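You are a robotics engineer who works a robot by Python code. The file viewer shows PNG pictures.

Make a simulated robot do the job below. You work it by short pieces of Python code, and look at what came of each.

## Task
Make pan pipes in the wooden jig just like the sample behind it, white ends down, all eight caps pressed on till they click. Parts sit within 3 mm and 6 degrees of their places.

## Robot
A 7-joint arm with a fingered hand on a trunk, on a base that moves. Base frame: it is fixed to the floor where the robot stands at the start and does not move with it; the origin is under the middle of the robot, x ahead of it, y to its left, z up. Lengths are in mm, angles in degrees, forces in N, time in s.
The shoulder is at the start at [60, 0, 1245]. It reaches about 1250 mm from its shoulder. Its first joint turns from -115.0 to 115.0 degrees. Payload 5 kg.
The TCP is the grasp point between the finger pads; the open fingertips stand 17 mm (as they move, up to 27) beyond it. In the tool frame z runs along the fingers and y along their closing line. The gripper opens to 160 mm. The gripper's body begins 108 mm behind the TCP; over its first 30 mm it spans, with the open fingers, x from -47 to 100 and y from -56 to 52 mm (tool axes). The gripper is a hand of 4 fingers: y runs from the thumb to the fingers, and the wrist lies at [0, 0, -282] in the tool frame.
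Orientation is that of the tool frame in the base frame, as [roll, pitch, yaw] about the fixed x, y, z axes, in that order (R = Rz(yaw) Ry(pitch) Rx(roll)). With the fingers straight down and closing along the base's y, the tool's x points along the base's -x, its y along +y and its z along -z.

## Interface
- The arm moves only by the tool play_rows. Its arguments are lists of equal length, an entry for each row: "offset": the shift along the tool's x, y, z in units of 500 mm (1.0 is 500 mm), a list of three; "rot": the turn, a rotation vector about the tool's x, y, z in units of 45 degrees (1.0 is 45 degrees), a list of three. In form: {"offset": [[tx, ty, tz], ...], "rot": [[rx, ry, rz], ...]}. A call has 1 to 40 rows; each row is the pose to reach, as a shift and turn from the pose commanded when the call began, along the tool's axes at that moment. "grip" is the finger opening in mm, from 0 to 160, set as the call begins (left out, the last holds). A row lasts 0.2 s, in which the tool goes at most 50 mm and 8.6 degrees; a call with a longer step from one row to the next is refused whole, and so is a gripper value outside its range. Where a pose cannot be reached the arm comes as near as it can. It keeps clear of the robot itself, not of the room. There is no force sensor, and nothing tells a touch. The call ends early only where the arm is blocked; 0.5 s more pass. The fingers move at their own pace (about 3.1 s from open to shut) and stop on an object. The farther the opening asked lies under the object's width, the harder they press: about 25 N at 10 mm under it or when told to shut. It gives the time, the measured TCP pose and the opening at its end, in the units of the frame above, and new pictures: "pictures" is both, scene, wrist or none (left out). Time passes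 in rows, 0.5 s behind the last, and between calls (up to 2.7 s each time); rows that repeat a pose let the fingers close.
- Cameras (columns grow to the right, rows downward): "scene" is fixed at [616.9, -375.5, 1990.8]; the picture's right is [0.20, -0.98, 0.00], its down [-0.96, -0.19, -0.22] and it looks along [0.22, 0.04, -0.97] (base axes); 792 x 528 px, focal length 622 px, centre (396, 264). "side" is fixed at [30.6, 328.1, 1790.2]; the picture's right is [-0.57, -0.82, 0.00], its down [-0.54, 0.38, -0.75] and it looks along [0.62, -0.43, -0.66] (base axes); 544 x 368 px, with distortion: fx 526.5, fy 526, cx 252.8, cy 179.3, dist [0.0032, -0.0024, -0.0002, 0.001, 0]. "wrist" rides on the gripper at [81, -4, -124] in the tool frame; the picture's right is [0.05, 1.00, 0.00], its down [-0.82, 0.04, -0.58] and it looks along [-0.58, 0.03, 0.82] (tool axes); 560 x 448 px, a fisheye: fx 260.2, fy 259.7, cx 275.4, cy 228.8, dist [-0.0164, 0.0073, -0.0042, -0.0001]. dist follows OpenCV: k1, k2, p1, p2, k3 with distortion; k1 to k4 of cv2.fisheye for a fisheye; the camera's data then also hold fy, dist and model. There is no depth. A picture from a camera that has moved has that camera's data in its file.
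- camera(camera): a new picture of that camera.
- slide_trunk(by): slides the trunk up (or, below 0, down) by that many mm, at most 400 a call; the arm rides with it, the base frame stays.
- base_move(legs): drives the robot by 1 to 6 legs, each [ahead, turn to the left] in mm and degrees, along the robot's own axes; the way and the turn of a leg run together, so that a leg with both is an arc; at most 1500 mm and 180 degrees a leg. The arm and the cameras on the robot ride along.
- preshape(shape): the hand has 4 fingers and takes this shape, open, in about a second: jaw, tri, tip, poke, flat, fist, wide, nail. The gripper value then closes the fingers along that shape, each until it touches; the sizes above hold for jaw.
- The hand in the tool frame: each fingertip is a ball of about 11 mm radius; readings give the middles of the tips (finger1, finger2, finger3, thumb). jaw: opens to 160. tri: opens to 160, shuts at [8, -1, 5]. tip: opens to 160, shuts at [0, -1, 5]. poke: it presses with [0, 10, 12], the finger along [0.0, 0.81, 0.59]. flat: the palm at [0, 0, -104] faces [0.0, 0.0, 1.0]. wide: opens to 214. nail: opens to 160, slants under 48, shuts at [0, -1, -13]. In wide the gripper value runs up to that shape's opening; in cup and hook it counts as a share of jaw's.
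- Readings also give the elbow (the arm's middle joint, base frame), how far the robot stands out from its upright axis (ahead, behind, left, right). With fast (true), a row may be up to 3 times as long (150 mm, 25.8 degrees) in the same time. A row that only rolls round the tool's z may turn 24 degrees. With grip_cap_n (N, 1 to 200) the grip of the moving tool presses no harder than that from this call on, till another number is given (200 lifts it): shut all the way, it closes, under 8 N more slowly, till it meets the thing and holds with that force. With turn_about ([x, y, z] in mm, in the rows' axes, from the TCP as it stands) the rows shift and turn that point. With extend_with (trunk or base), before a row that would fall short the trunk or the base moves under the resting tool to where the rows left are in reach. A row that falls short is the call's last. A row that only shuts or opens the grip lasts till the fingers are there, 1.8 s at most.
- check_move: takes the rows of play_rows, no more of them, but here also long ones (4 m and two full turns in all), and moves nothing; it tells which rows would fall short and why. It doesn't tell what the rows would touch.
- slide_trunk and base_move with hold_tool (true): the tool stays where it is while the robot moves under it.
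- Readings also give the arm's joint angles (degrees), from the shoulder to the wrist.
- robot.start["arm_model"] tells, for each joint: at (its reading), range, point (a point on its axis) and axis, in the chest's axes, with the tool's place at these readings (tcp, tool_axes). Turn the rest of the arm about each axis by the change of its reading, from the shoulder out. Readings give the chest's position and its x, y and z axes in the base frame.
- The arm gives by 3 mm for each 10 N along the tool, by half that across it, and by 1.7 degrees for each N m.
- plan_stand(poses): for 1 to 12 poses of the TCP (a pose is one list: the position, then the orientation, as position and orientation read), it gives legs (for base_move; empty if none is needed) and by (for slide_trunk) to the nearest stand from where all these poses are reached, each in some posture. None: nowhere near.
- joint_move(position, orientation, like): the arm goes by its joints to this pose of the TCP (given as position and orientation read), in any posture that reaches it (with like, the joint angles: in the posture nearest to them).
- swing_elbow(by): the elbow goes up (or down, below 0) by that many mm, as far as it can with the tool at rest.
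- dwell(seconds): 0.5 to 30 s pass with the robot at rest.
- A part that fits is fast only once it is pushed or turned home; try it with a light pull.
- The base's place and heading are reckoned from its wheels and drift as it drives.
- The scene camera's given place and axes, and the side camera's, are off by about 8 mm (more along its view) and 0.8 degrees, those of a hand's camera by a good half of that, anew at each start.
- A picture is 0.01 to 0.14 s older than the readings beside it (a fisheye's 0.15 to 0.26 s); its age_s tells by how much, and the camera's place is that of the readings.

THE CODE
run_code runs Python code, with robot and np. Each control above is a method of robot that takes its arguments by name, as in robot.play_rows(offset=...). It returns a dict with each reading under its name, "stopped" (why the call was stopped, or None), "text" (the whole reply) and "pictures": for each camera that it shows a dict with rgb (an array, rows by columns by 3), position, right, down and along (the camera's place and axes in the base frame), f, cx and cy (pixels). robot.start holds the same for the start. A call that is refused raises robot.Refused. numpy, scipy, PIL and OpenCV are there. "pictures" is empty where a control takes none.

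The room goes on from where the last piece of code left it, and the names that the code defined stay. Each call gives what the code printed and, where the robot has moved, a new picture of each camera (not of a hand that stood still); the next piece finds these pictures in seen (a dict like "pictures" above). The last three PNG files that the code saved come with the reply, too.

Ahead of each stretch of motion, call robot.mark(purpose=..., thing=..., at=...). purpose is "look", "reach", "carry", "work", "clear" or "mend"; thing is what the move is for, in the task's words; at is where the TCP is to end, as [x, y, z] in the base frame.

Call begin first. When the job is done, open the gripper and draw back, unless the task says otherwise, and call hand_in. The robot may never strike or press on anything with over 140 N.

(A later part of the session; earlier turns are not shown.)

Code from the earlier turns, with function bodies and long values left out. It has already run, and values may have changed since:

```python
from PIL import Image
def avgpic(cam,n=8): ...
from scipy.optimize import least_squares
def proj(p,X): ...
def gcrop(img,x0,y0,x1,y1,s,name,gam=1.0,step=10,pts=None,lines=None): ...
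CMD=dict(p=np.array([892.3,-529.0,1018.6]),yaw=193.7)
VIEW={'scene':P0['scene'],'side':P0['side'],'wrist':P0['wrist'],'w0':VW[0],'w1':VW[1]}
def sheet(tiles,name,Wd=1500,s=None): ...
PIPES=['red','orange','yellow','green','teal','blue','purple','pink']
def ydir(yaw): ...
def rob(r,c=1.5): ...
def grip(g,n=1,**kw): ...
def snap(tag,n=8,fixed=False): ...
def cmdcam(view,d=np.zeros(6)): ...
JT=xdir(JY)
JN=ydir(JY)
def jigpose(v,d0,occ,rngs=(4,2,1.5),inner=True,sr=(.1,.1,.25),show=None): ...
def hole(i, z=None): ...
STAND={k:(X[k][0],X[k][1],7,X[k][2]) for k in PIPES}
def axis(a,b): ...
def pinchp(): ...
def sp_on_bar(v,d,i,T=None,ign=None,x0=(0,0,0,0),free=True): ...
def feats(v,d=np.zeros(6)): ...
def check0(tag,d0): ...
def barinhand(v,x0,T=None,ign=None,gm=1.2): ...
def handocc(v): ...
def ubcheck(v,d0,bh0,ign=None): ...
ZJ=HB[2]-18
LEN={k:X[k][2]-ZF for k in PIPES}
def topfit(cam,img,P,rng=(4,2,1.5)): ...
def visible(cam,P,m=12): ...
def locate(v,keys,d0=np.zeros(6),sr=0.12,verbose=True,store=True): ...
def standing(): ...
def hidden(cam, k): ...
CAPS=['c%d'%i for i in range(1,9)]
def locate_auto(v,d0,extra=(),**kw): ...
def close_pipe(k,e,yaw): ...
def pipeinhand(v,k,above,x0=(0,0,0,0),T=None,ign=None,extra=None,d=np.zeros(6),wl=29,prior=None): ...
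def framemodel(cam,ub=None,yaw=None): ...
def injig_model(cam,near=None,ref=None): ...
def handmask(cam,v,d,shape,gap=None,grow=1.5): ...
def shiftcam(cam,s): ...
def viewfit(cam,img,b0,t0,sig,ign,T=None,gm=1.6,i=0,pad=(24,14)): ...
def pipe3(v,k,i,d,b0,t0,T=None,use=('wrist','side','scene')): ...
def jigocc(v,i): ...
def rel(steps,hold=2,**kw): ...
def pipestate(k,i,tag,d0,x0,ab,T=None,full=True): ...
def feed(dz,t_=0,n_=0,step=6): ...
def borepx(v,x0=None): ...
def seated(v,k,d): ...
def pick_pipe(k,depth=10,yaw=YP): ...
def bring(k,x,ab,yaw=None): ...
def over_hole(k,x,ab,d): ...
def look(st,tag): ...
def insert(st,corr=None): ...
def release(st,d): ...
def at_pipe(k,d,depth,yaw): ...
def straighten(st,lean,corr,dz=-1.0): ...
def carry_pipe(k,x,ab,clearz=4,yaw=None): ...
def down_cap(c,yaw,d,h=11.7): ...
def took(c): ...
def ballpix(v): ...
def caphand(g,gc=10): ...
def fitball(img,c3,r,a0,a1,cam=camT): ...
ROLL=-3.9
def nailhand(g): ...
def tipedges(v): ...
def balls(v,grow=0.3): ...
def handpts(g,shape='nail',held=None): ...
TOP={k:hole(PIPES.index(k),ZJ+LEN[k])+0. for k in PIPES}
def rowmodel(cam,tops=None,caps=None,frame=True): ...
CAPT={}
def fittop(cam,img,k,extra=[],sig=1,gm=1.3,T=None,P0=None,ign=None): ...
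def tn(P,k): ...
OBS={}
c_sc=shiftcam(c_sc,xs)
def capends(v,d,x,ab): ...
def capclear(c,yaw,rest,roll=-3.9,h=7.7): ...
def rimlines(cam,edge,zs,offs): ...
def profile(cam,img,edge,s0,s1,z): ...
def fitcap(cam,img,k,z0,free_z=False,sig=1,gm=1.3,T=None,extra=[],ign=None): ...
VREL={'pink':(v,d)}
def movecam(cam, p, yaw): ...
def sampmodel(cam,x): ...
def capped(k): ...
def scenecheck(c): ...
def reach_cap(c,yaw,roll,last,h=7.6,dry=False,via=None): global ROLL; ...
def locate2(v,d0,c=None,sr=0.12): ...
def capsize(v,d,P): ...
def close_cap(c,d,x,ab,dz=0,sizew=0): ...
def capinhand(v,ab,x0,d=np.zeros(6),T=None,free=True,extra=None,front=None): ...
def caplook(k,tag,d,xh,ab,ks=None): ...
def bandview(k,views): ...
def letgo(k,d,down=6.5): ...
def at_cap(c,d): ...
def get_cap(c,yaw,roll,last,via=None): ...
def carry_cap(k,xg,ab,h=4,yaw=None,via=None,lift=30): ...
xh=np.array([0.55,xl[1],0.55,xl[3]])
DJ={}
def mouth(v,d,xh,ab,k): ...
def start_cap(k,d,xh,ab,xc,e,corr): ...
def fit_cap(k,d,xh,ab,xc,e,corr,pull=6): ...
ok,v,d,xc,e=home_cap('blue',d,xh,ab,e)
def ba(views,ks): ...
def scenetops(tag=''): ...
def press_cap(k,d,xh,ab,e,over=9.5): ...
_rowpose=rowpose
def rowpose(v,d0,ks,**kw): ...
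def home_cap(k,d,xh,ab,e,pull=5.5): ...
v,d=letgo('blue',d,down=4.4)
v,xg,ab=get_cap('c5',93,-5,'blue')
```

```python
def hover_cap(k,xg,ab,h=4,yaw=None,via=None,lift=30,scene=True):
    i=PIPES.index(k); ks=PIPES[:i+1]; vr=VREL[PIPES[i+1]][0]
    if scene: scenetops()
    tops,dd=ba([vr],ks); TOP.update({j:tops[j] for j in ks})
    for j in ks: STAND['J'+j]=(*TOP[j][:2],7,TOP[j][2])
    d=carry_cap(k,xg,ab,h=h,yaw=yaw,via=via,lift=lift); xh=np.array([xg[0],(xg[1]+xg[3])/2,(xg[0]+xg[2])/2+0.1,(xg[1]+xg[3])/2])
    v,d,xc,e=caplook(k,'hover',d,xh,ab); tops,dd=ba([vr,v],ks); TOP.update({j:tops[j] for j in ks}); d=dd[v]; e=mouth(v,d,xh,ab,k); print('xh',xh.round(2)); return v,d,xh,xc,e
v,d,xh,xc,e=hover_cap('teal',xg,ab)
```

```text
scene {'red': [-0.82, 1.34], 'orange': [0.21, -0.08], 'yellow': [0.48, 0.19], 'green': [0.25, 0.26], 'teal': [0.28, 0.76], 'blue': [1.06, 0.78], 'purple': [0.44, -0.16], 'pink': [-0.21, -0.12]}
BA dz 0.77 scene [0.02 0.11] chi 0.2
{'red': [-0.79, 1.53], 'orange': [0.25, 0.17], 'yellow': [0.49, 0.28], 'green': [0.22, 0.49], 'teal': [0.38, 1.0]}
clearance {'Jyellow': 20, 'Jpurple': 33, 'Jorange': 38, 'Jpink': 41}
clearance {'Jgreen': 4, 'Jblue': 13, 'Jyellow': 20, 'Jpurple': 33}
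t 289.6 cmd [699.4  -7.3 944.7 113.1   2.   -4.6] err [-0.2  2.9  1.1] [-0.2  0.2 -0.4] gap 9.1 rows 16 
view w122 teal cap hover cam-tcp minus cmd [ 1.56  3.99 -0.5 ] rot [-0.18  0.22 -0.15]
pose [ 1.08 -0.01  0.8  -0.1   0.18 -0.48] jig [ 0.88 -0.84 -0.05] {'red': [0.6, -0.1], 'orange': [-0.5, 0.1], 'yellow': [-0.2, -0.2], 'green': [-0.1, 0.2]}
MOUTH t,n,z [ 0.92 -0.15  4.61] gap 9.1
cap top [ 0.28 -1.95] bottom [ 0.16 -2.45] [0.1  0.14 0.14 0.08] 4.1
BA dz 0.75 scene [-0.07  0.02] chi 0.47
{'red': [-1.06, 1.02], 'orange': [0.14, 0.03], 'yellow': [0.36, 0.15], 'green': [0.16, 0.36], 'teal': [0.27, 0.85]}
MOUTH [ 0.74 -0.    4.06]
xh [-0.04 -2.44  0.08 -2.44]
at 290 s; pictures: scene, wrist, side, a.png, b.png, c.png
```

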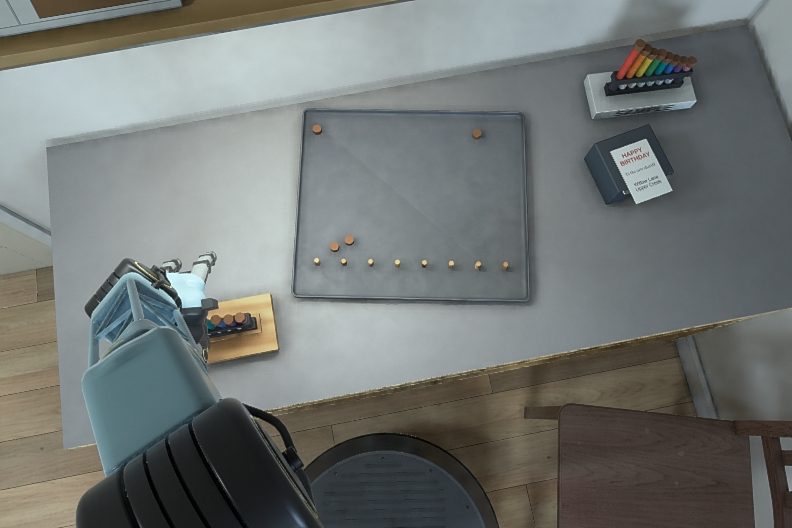

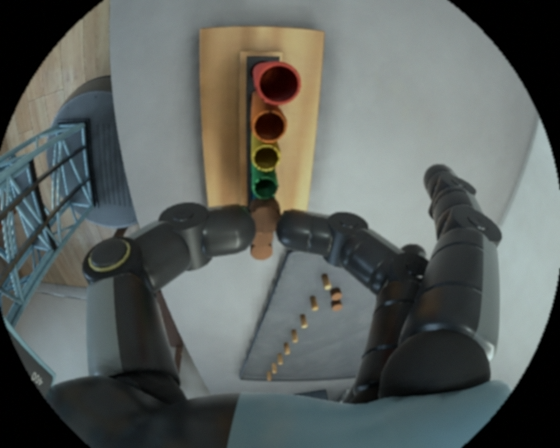

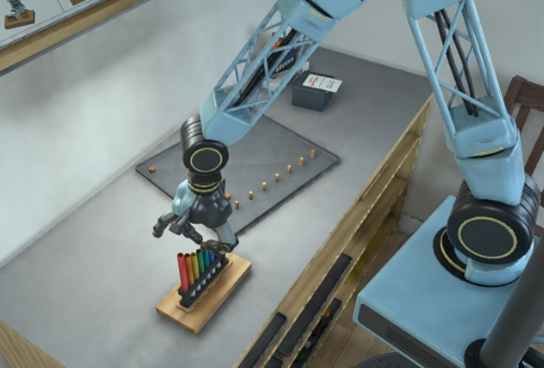

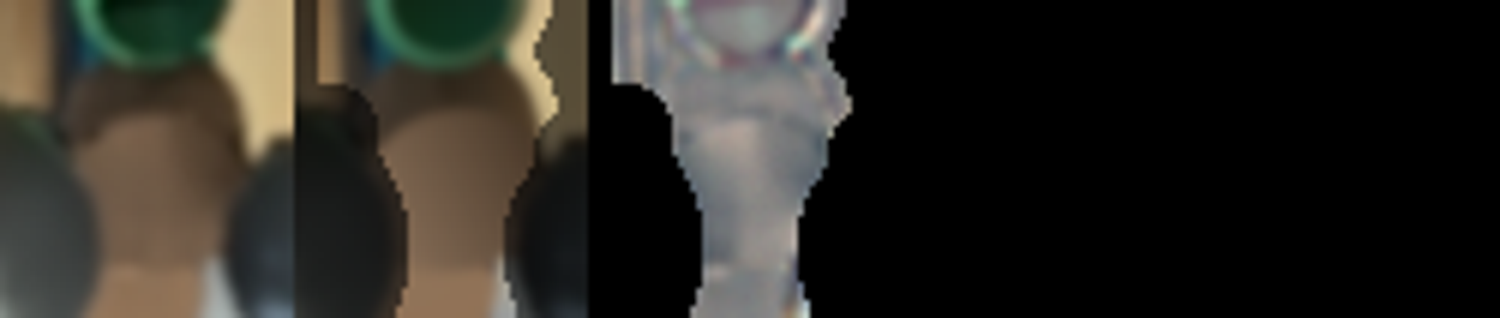

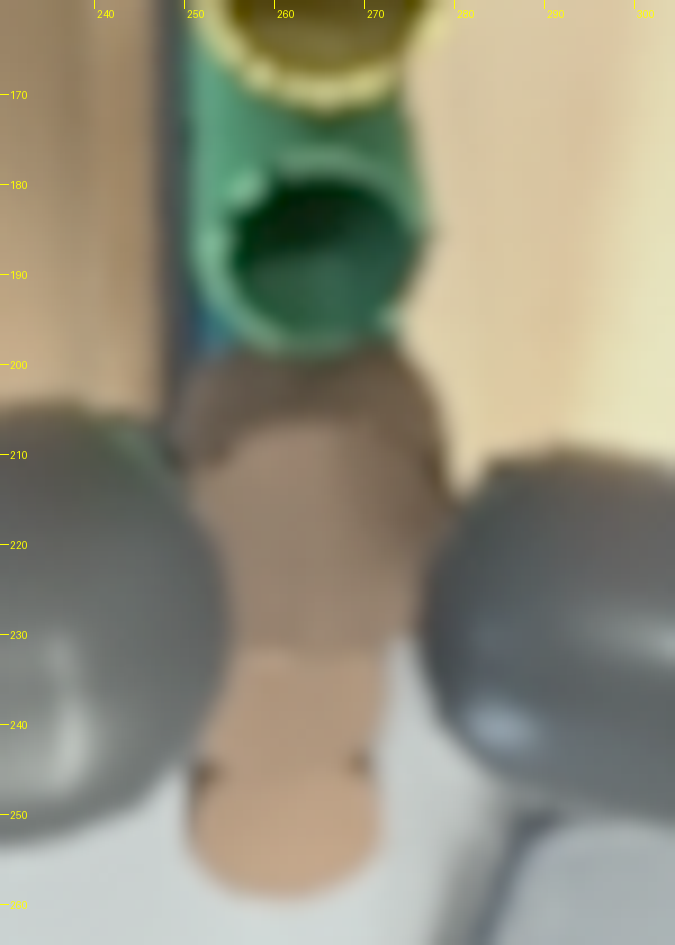

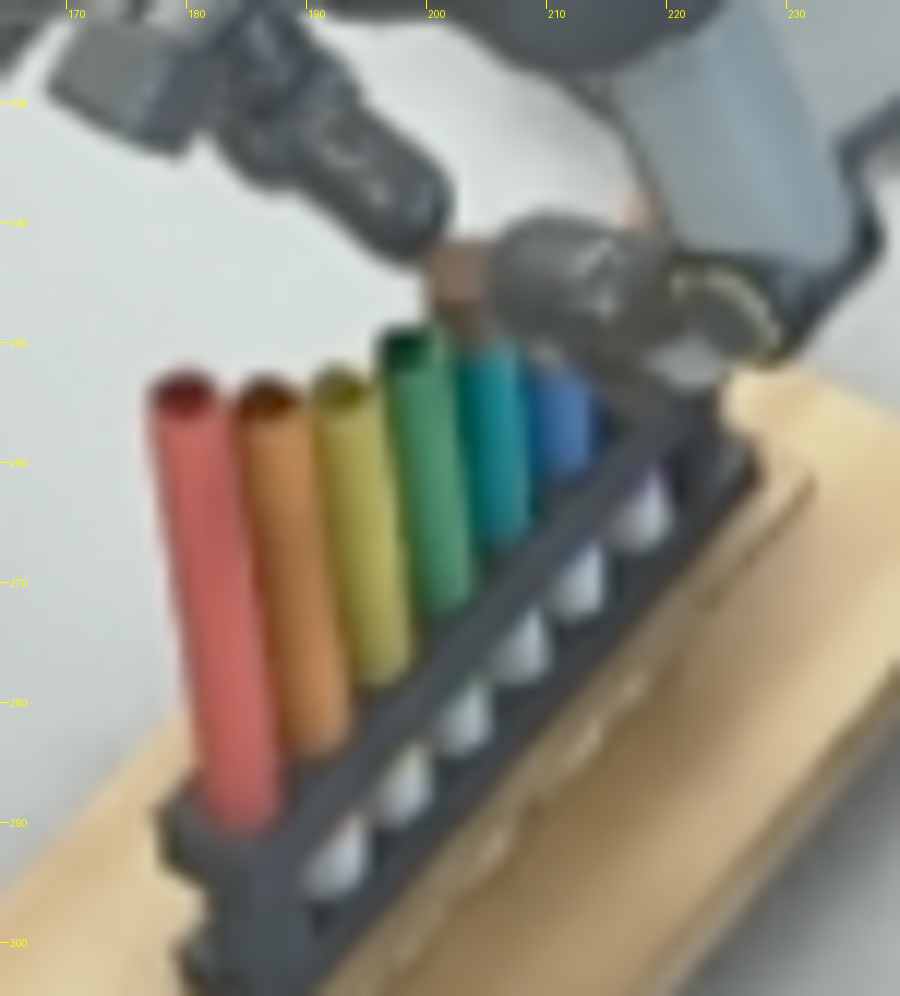

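```python
bandview('blue',['w115','w118','w115',v]); Image.open('a.png').save('d.png')
ok,v,d,xc,e=fit_cap('teal',d,xh,ab,xc,e,(-0.7,0.05))
a=Image.open('a.png'); b=Image.open('d.png'); im=Image.new('RGB',(1500,a.size[1]+b.size[1])); im.paste(a,(0,0)); im.paste(b,(0,a.size[1])); im.save('a.png')
```

```text
band brightening -1.1
t 290.9 cmd [699.7  -7.9 936.1 113.1   2.   -4.6] err [ 0.4  2.9 -0.2] [-0.2  0.2 -0.4] gap 9.1 rows 6 
view w123 teal cap started cam-tcp minus cmd [-0.11  3.79 -0.28] rot [-0.2   0.32 -0.12]
pose [ 1.22 -0.11  0.04 -0.06  0.1  -0.32] jig [ 1.07 -0.53  0.03] {'red': [0.1, -0.1], 'orange': [0.0, 0.1], 'yellow': [0.0, 0.1], 'green': [-0.2, -0.2]}
MOUTH t,n,z [ 0.17  0.14 -4.81] gap 9.1
cap top [-0.05 -1.8 ] bottom [ 0.31 -2.47] [0.15 0.13 0.42 0.15] 4.6
started
t 292.4 cmd [699.2  -8.3 921.8 113.1   2.   -4.6] err [ 1.4  4.3 10.5] [ 0.  -0.3 -0.2] gap 8.9 rows 7 
view w124 teal cap pressed cam-tcp minus cmd [0.7  3.96 8.5 ] rot [ 0.06 -0.2  -0.13]
jig pose [ 2.39  0.41  9.32 -0.01  0.06 -0.08]
MOUTH t,n,z [ 0.09  0.79 -9.82] gap 8.9
cap top [-2.73 -1.44] bottom [-3.58 -1.11] [0.25 0.37 0.62 0.26] 7.4
arm gave 8.9 mm
t 293.7 cmd [699.7  -8.  937.4 113.1   2.   -4.6] err [0.1 3.4 0.3] [-0.1 -0.  -0.2] gap 7.3 rows 6 
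view w125 teal cap pulled cam-tcp minus cmd [ 1.51  2.64 -0.04] rot [-0.05  0.   -0.1 ]
jig pose [ 1.42 -1.28  0.76 -0.03  0.07 -0.14]
MOUTH t,n,z [-1.08 -0.22 -2.77] gap 7.3
cap top [ 0.34 -1.26] bottom [ 0.68 -2.91] [0.11 0.11 0.25 0.12] 4.7
band brightening 5.0
at 294 s; pictures: scene, wrist, side, b.png, c.png, a.png
```

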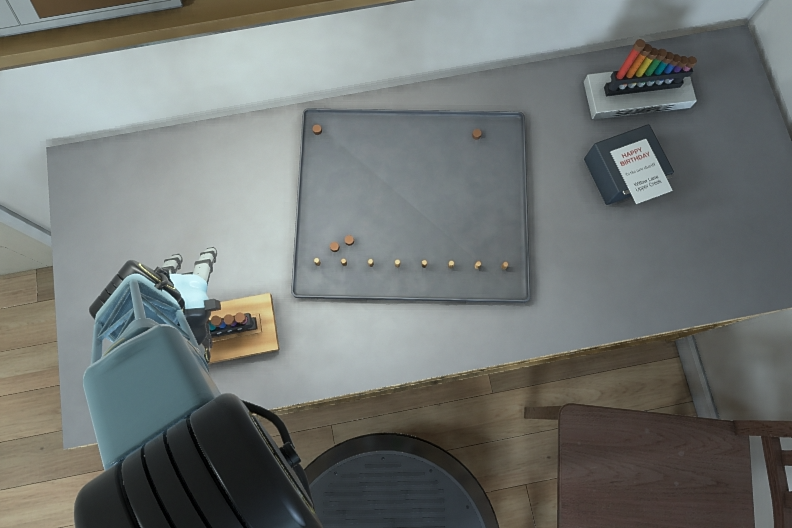

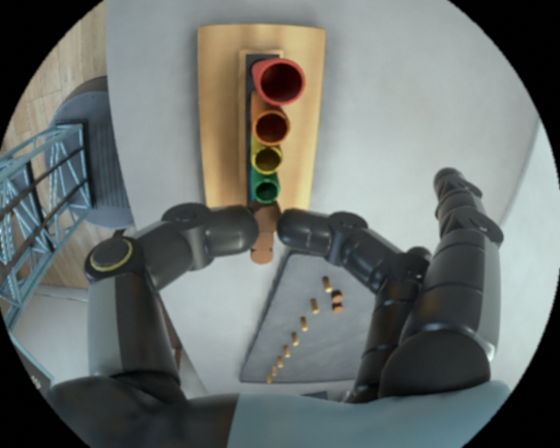

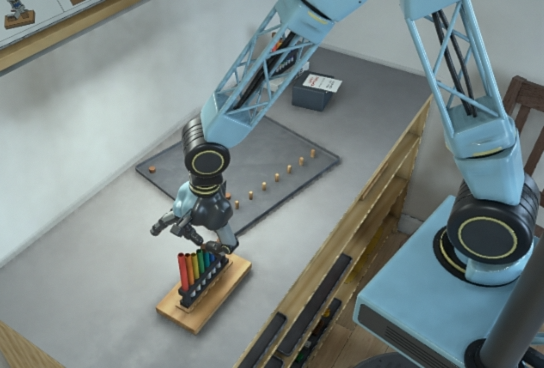

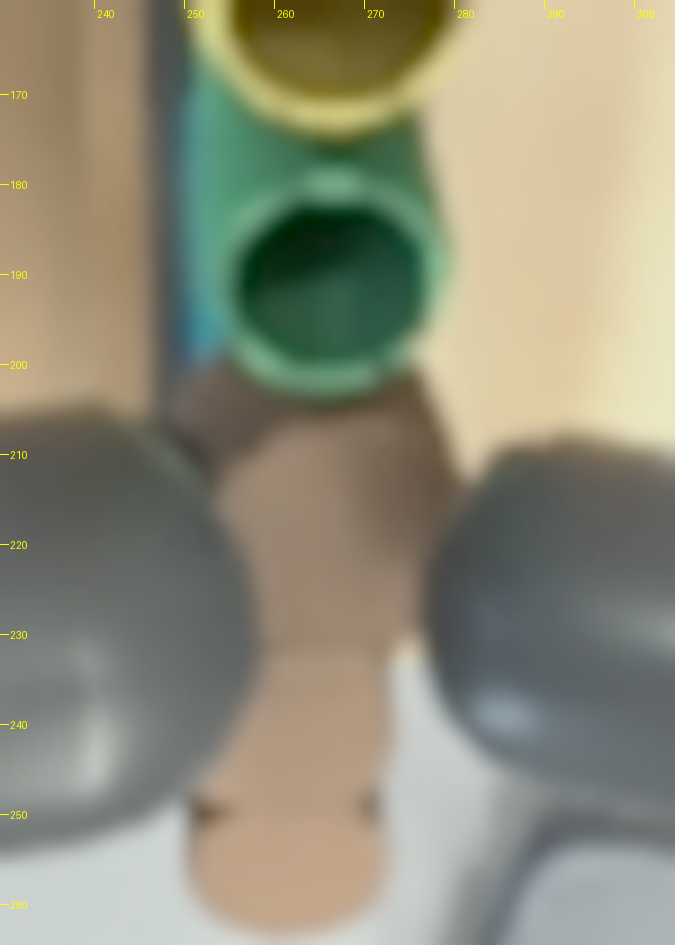

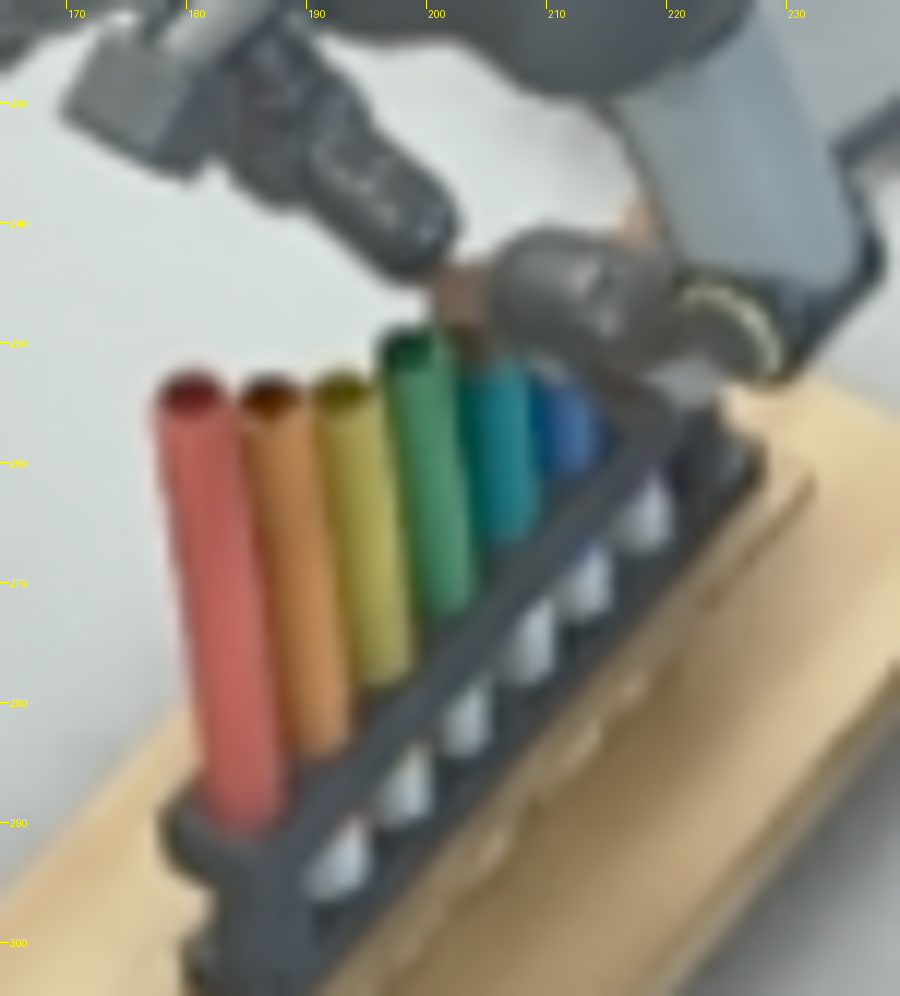

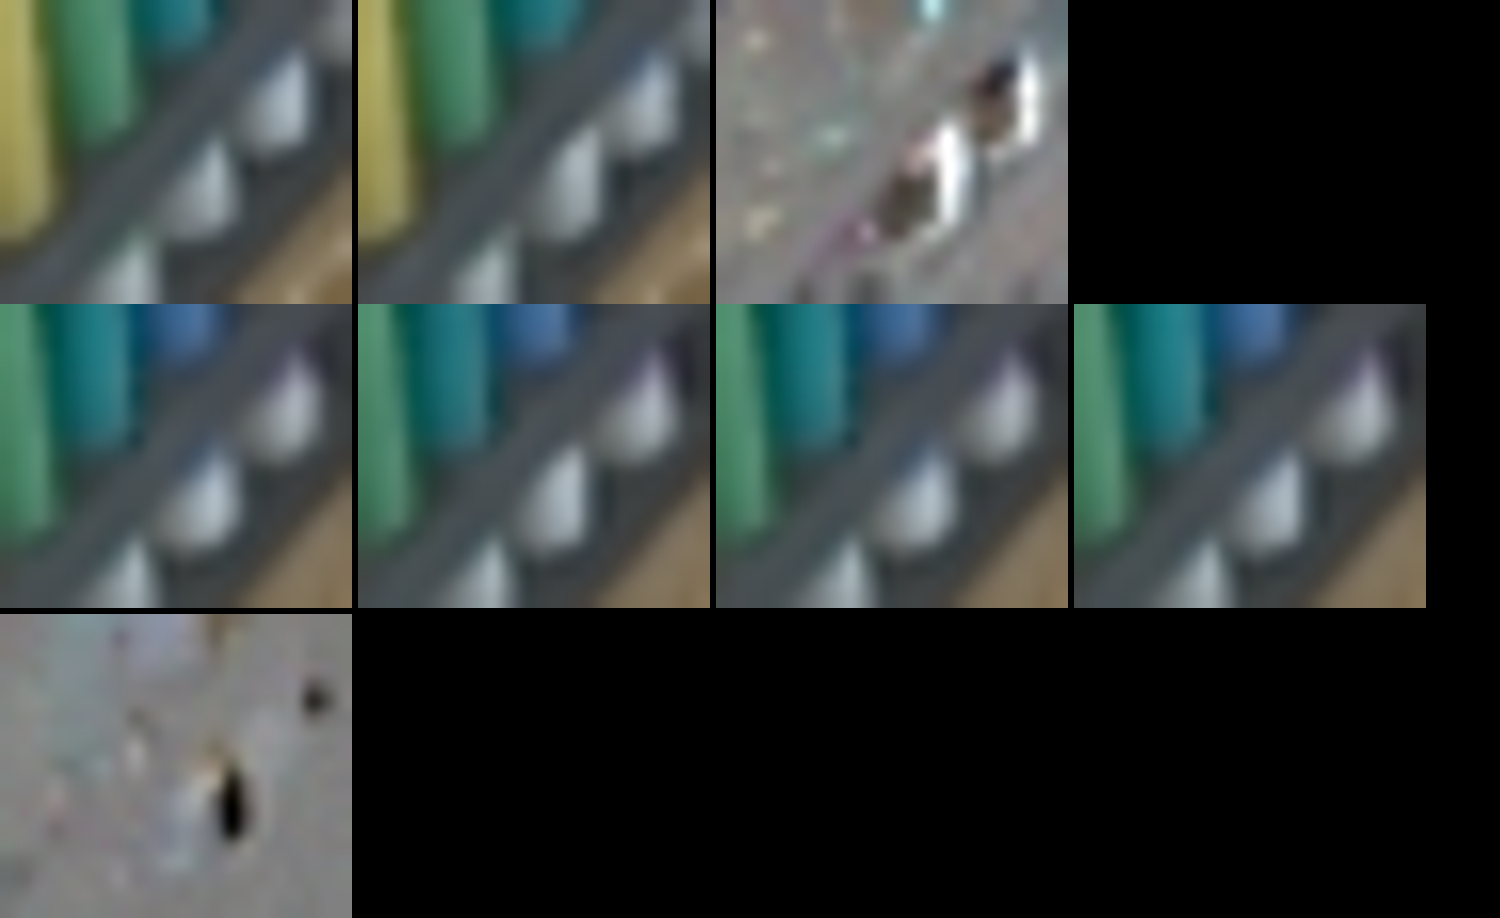

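```python
def letgo(k,d,e):
    down=e[2]+9.0; c=np.clip(-e[:2],-.8,.8)*0.7; robot.mark(purpose='clear',thing='cap',at=(CMD['p']-[0,0,down]).tolist())
    rel([(*c,-down*0.55),(*c,-down)],hold=0); grip(23,2)
    i=PIPES.index(k); v=snap(k+' cap released',fixed=True); d=rowpose(v,d,PIPES[:i]); d=jigpose(v,d,jigocc(v,7),rngs=(3,1.5)); DJ[v]=d; cam=cmdcam(v,d); T=[]
    P,uv,sd,rms=fitcap(cam,VIEW[v]['rgb'],k,3.3,T=T); OBS[v,'cap '+k]=uv; print(k,'cap if home',tn(P,k),sd.round(2),round(rms,1)); CAPT[k]=P; VREL[k]=(v,d); capped(k); sheet(T,'c.png',s=6)
    return v,d
v,d=letgo('teal',d,e)
print([(y_,np.round(capclear('c7',y_,CAPS,-5)[0],1)) for y_ in range(86,102,2)])
v,xg,ab=get_cap('c7',94,-5,'teal')
```

```text
t 294.5 cmd [699.6  -7.5 931.2 113.1   2.   -4.6] err [0.9 2.6 1.3] [-0.1  0.1 -0.2] gap 7.3 rows 2 
t 296.4 cmd [699.6  -7.5 931.2 113.1   2.   -4.6] err [ 0.6  1.7 -0.2] [-0.1  0.1 -0.2] gap 24.6 rows 2 
view w126 teal cap released cam-tcp minus cmd [ 0.01  1.75 -1.07] rot [-0.07 -0.01 -0.18]
pose [ 1.13 -0.59  0.69 -0.1   0.09 -0.29] jig [ 1.13 -1.09  0.61] {'red': [0.0, 0.2], 'orange': [0.1, -0.8], 'yellow': [-0.0, 0.6], 'green': [-0.2, 0.0]}
teal cap if home [ 0.1  -0.51  4.05] [0.1  0.03] 4.8
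[(86, np.float64(-0.8)), (88, np.float64(0.6)), (90, np.float64(2.0)), (92, np.float64(3.5)), (94, np.float64(3.9)), (96, np.float64(2.5)), (98, np.float64(1.2)), (100, np.float64(-0.1))]
c7 unchanged in scene picture 1.0
clearance {'Jgreen': 8, 'c6': 11, 'Jblue': 12, 'Jyellow': 23}
clearance {'Jteal': 2, 'c7': 5, 'peg_yellow': 7, 'peg_blue': 7}
t 299.7 cmd [ 904.2 -177.9  811.4   94.     0.3   -5. ] err [ 0.5  3.7 -1.4] [-0.1  0.1  0.3] gap 24.3 rows 15 
view w127 at c7 cam-tcp minus cmd [ 0.03  2.99 -1.02] rot [0.01 0.14 0.27]
w127 offset [ 2.82 -1.27 -1.5   0.06  0.02 -0.01] sdz 0.38 {'c6': [0.3, -0.2], 'c7': [0.2, 0.2], 'peg_yellow': [-0.0, 0.3], 'peg_blue': [-1.2, -1.1]}
cap top [ 0.46 -1.74] bottom [] [0.05 0.04] 3.0
nails over floor 6.9 size says 7.21
t 301.7 cmd [ 904.2 -177.9  811.4   94.     0.3   -5. ] err [0.4 3.  1.2] [-0.1  0.1  0.3] gap 11.2 rows 4 
[[29.5, 101.0, 1.5], [-0.2, 14.1, -12.4], [-29.5, 103.1, 1.0], [-0.5, -19.8, -15.3]]
view w128 grip c7 cam-tcp minus cmd [-0.87  2.8  -0.56] rot [-0.17  0.08  0.25]
w128 offset [ 0.86 -1.73 -2.81  0.02  0.04 -0.21] sdz 0.53 {'peg_yellow': [0.1, 0.1], 'peg_blue': [-0.2, -0.2]}
nails over floor 5.59
cap top [ 0.92 -2.7 ] bottom [ 1.17 -2.06] [0.05 0.07 0.11 0.12] 2.1
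at 302 s; pictures: scene, wrist, side, c.png, a.png, b.png
```

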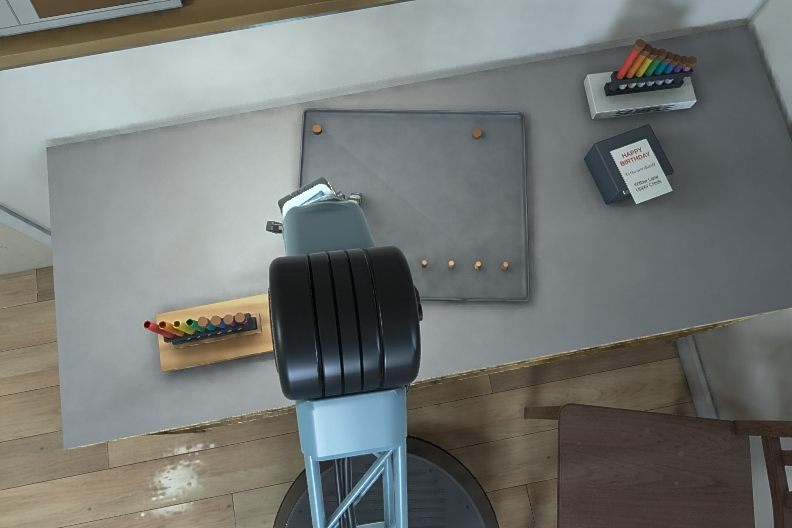

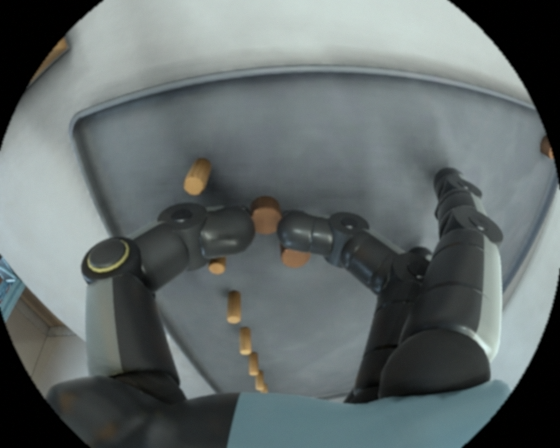

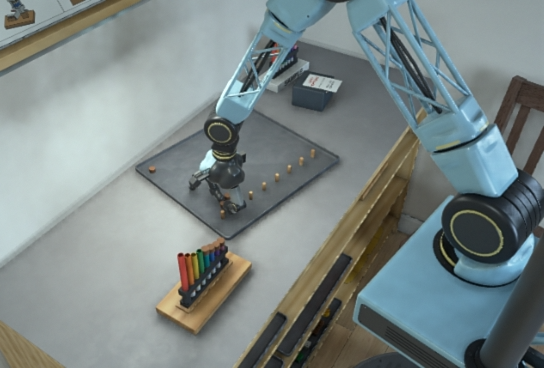

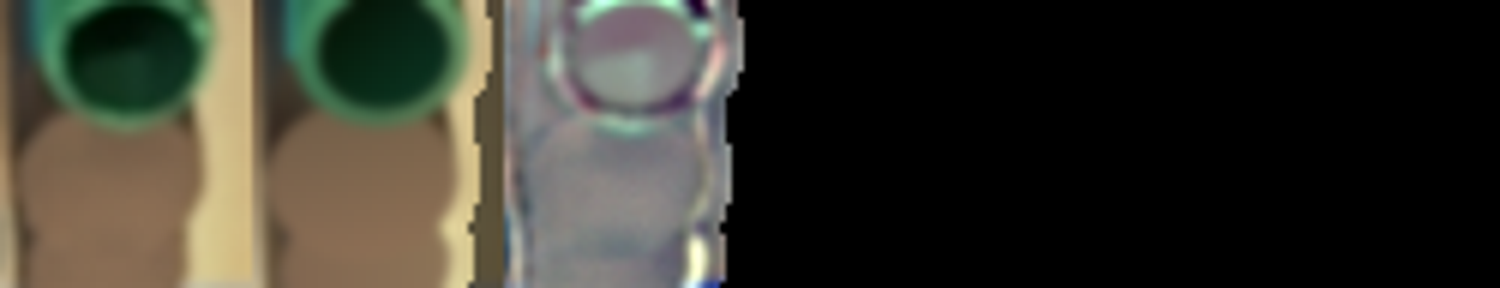

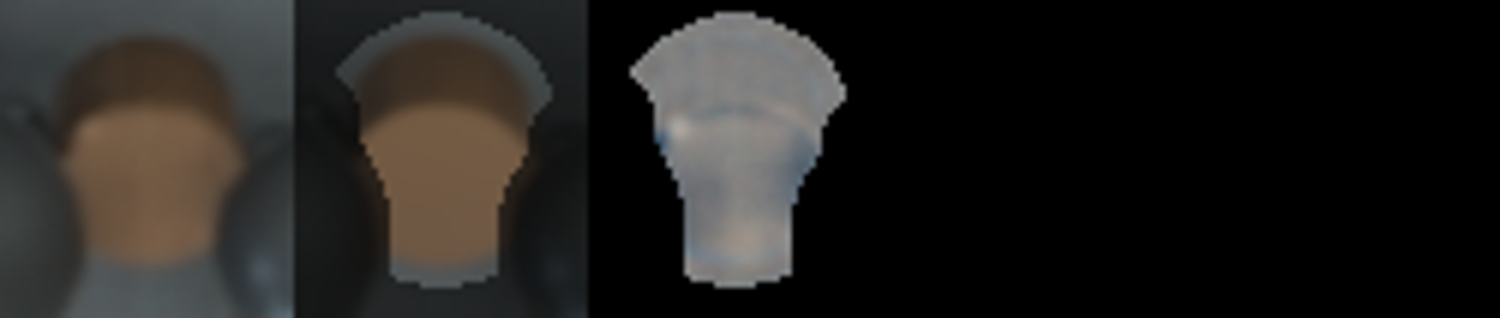

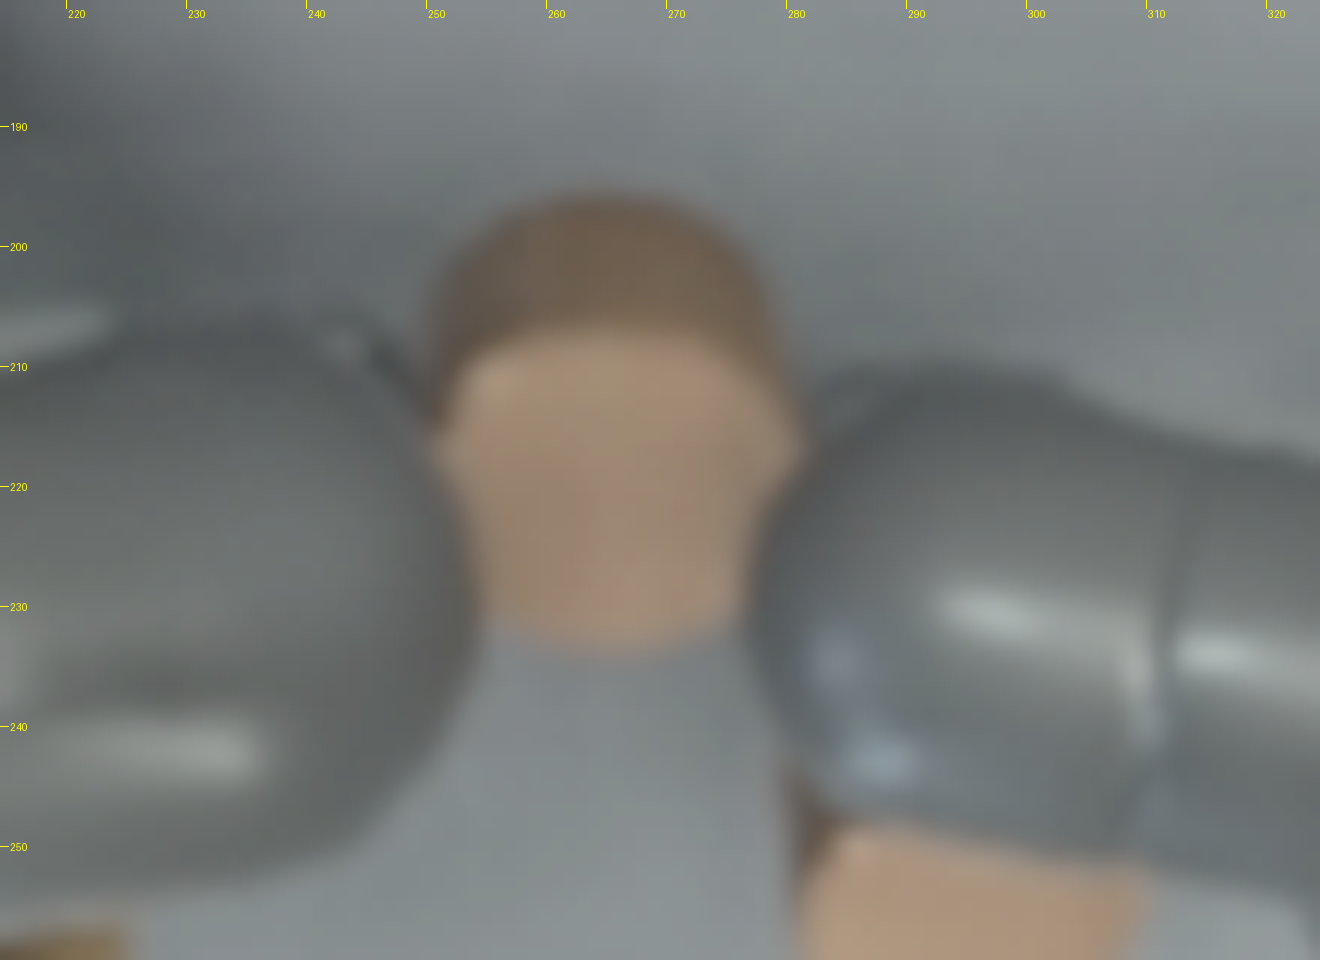

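```python
import inspect
PEGS=['peg_yellow']
ab=5.0; T=[]
xg,_,_=capinhand(v,ab,xg,T=T); sheet(T,'a.png',s=6); gcrop(VIEW[v]['rgb'],215,180,325,260,12,'b.png',0.55)
print({k:TOP[k].round(1) for k in TOP}); print(STAND)
```

```text
cap top [-0.17 -2.58] bottom [ 0.1  -1.86] [0.05 0.07 0.12 0.13] 2.2
{'red': array([666.6,  59.9, 989.4]), 'orange': array([672.7,  43.2, 971.5]), 'yellow': array([680.2,  25.9, 955.5]), 'green': array([687.9,   8.4, 948.2]), 'teal': array([695.7,  -8.8, 934.8]), 'blue': array([702.2, -26.3, 923. ]), 'purple': array([710. , -44.1, 912.3]), 'pink': array([717.3, -61.4, 907.4])}
{'u0': (np.float64(665.2889997147203), np.float64(60.51270721180319), 12, np.float64(884.3701439462998)), 'u1': (np.float64(672.7304300130058), np.float64(43.030570182373516), 12, np.float64(884.3701439462998)), 'u2': (np.float64(680.1718603112915), np.float64(25.54843315294385), 12, np.float64(884.3701439462998)), 'u3': (np.float64(687.6132906095772), np.float64(8.06629612351418), 12, np.float64(884.3701439462998)), 'u4': (np.float64(695.0547209078629), np.float64(-9.41584090591549), 12, np.float64(884.3701439462998)), 'u5': (np.float64(702.4961512061486), np.float64(-26.89797793534516), 12, np.float64(884.3701439462998)), 'u6': (np.float64(709.9375815044343), np.float64(-44.380114964774826), 12, np.float64(884.3701439462998)), 'u7': (np.float64(717.3790118027199), np.float64(-61.8622519942045), 12, np.float64(884.3701439462998)), 'Jred': (np.float64(667.0086999305697), np.float64(60.38701473053583), 7, np.float64(989.3887016065734)), 'peg_red': (np.float64(885.7838341878703), np.float64(-254.77822376841394), 5, 829.6), 'peg_pink': (np.float64(895.6178351922283), np.float64(-305.988017866593), 5, 829.6), 'Jpink': (np.float64(717.4091298162366), np.float64(-61.40918547326175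), 8.7, np.float64(910.617331520877)), 'peg_purple': (np.float64(915.098725949422), np.float64(-407.9915928513514), 5, 829.6), 'Jpurple': (np.float64(710.0057144098902), np.float64(-44.10448505104131), 8.7, np.float64(915.4933052583392)), 'peg_blue': (np.float64(875.3254240548339), np.float64(-203.5150055842644), 5, 829.6), 'Jblue': (np.float64(702.2477580505386), np.float64(-26.288177287077616), 8.7, np.float64(926.2635830522242)), 'peg_teal': (np.float64(935.3988021730963), np.float64(-510.22652169848357), 5, 829.6), 'Jteal': (np.float64(695.7294611918148), np.float64(-8.830371515651223), 8.7, np.float64(938.1315834000827)), 'peg_green': (np.float64(905.5856255543954), np.float64(-356.88356929012036), 5, 829.6), 'Jgreen': (np.float64(687.9742026373083), np.float64(8.463037608125862), 7, np.float64(948.2498819104612)), 'peg_yellow': (np.float64(865.8647375230378), np.float64(-152.87204250524925), 5, 829.6), 'Jyellow': (np.float64(680.2407332637023), np.float64(26.106073453314128), 7, np.float64(955.5555878679658)), 'peg_orange': (np.float64(925.7272587714078), np.float64(-459.0071084900354), 5, 829.6), 'Jorange': (np.float64(672.7887452670532), np.float64(43.33049937819114), 7, np.float64(971.496091381589)), 'c1': (np.float64(1139.9301982858601), np.float64(-83.50289547685745), 8.7, 817.0), 'c6': (np.float64(921.9582838425621), np.float64(-202.8142080029087), 8.7, 817.0), 'c8': (np.float64(1198.2453987937802), np.float64(-407.0741847050033), 8.7, 817.0)}
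at 302 s; pictures: a.png, b.png
```

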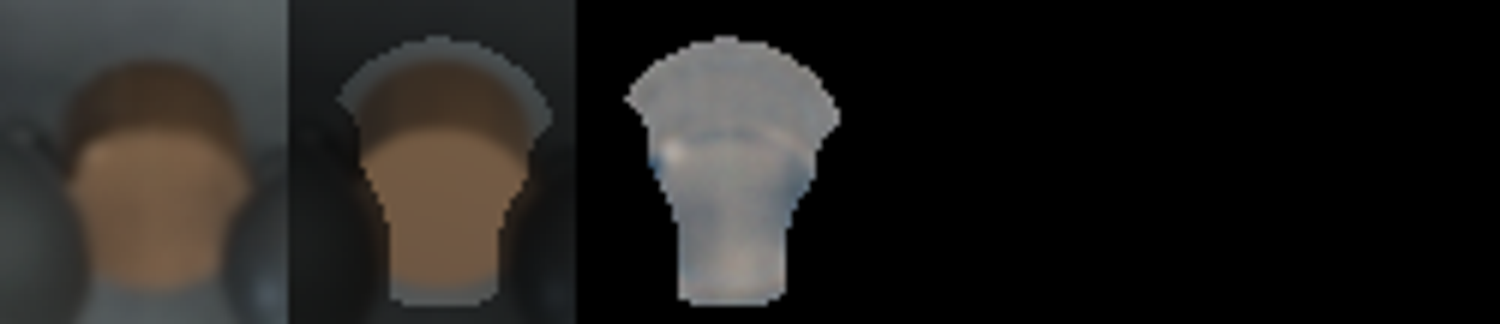

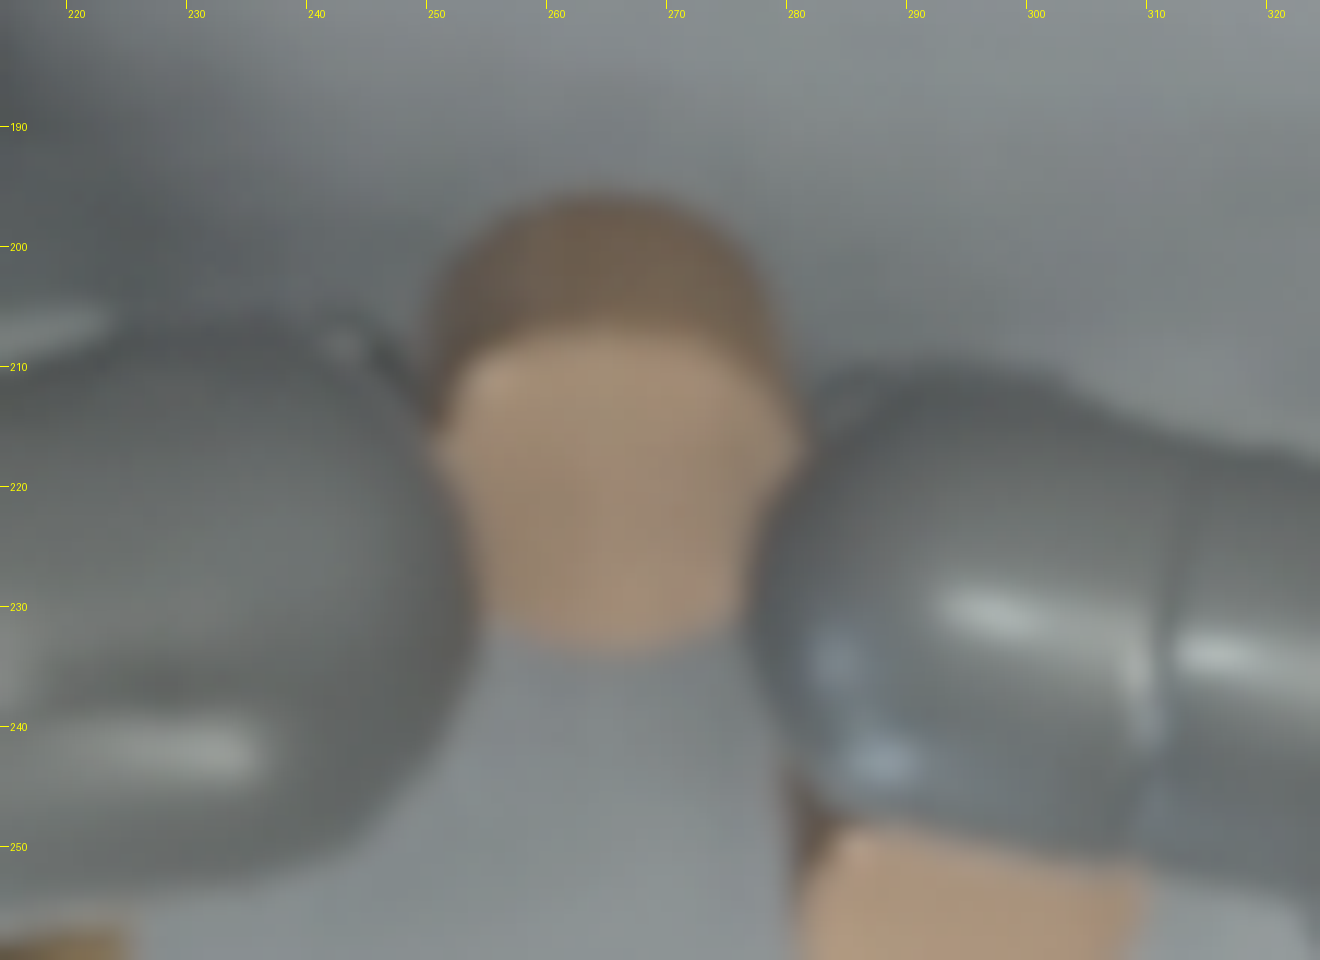

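```python
k='green'
v,d,xh,xc,e=hover_cap(k,xg,ab)
```

```text
scene {'red': [-0.94, 0.77], 'orange': [-0.35, -0.47], 'yellow': [0.44, -0.2], 'green': [0.41, -0.02], 'teal': [0.61, -0.59], 'blue': [0.54, -0.46], 'purple': [0.34, -0.3], 'pink': [0.49, 0.22]}
BA dz 0.84 scene [-0.07  0.13] chi 0.36
{'red': [-1.24, 0.77], 'orange': [-0.42, -0.25], 'yellow': [0.37, -0.02], 'green': [0.13, 0.23]}
clearance {'Jorange': 20, 'Jblue': 34, 'Jred': 37, 'Jpink': 42}
clearance {'Jyellow': 5, 'Jteal': 14, 'Jorange': 20, 'Jblue': 34}
t 305.3 cmd [691.1   9.4 957.9 113.1   2.   -4.6] err [-0.8  2.8  0.1] [ 0.1 -0.1  0. ] gap 9.6 rows 17 
view w129 green cap hover cam-tcp minus cmd [-0.3   1.91 -1.8 ] rot [ 0.13 -0.06  0.2 ]
pose [ 0.79 -0.72  1.26 -0.04 -0.    0.25] jig [ 0.95 -0.6   0.92] {'red': [-0.1, -0.1], 'orange': [-0.3, -0.2], 'yellow': [0.4, 0.3]}
MOUTH t,n,z [ 0.23 -0.8   5.06] gap 9.6
cap top [ 0.33 -1.86] bottom [ 0.32 -2.58] [0.13 0.13 0.16 0.09] 4.0
BA dz 0.82 scene [-0.06  0.15] chi 0.42
{'red': [-1.24, 0.85], 'orange': [-0.42, -0.16], 'yellow': [0.46, -0.03], 'green': [0.15, 0.27]}
MOUTH [ 0.18 -0.83  4.87]
xh [-0.17 -2.22  0.06 -2.22]
at 305 s; pictures: scene, wrist, side, a.png, b.png, c.png
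```

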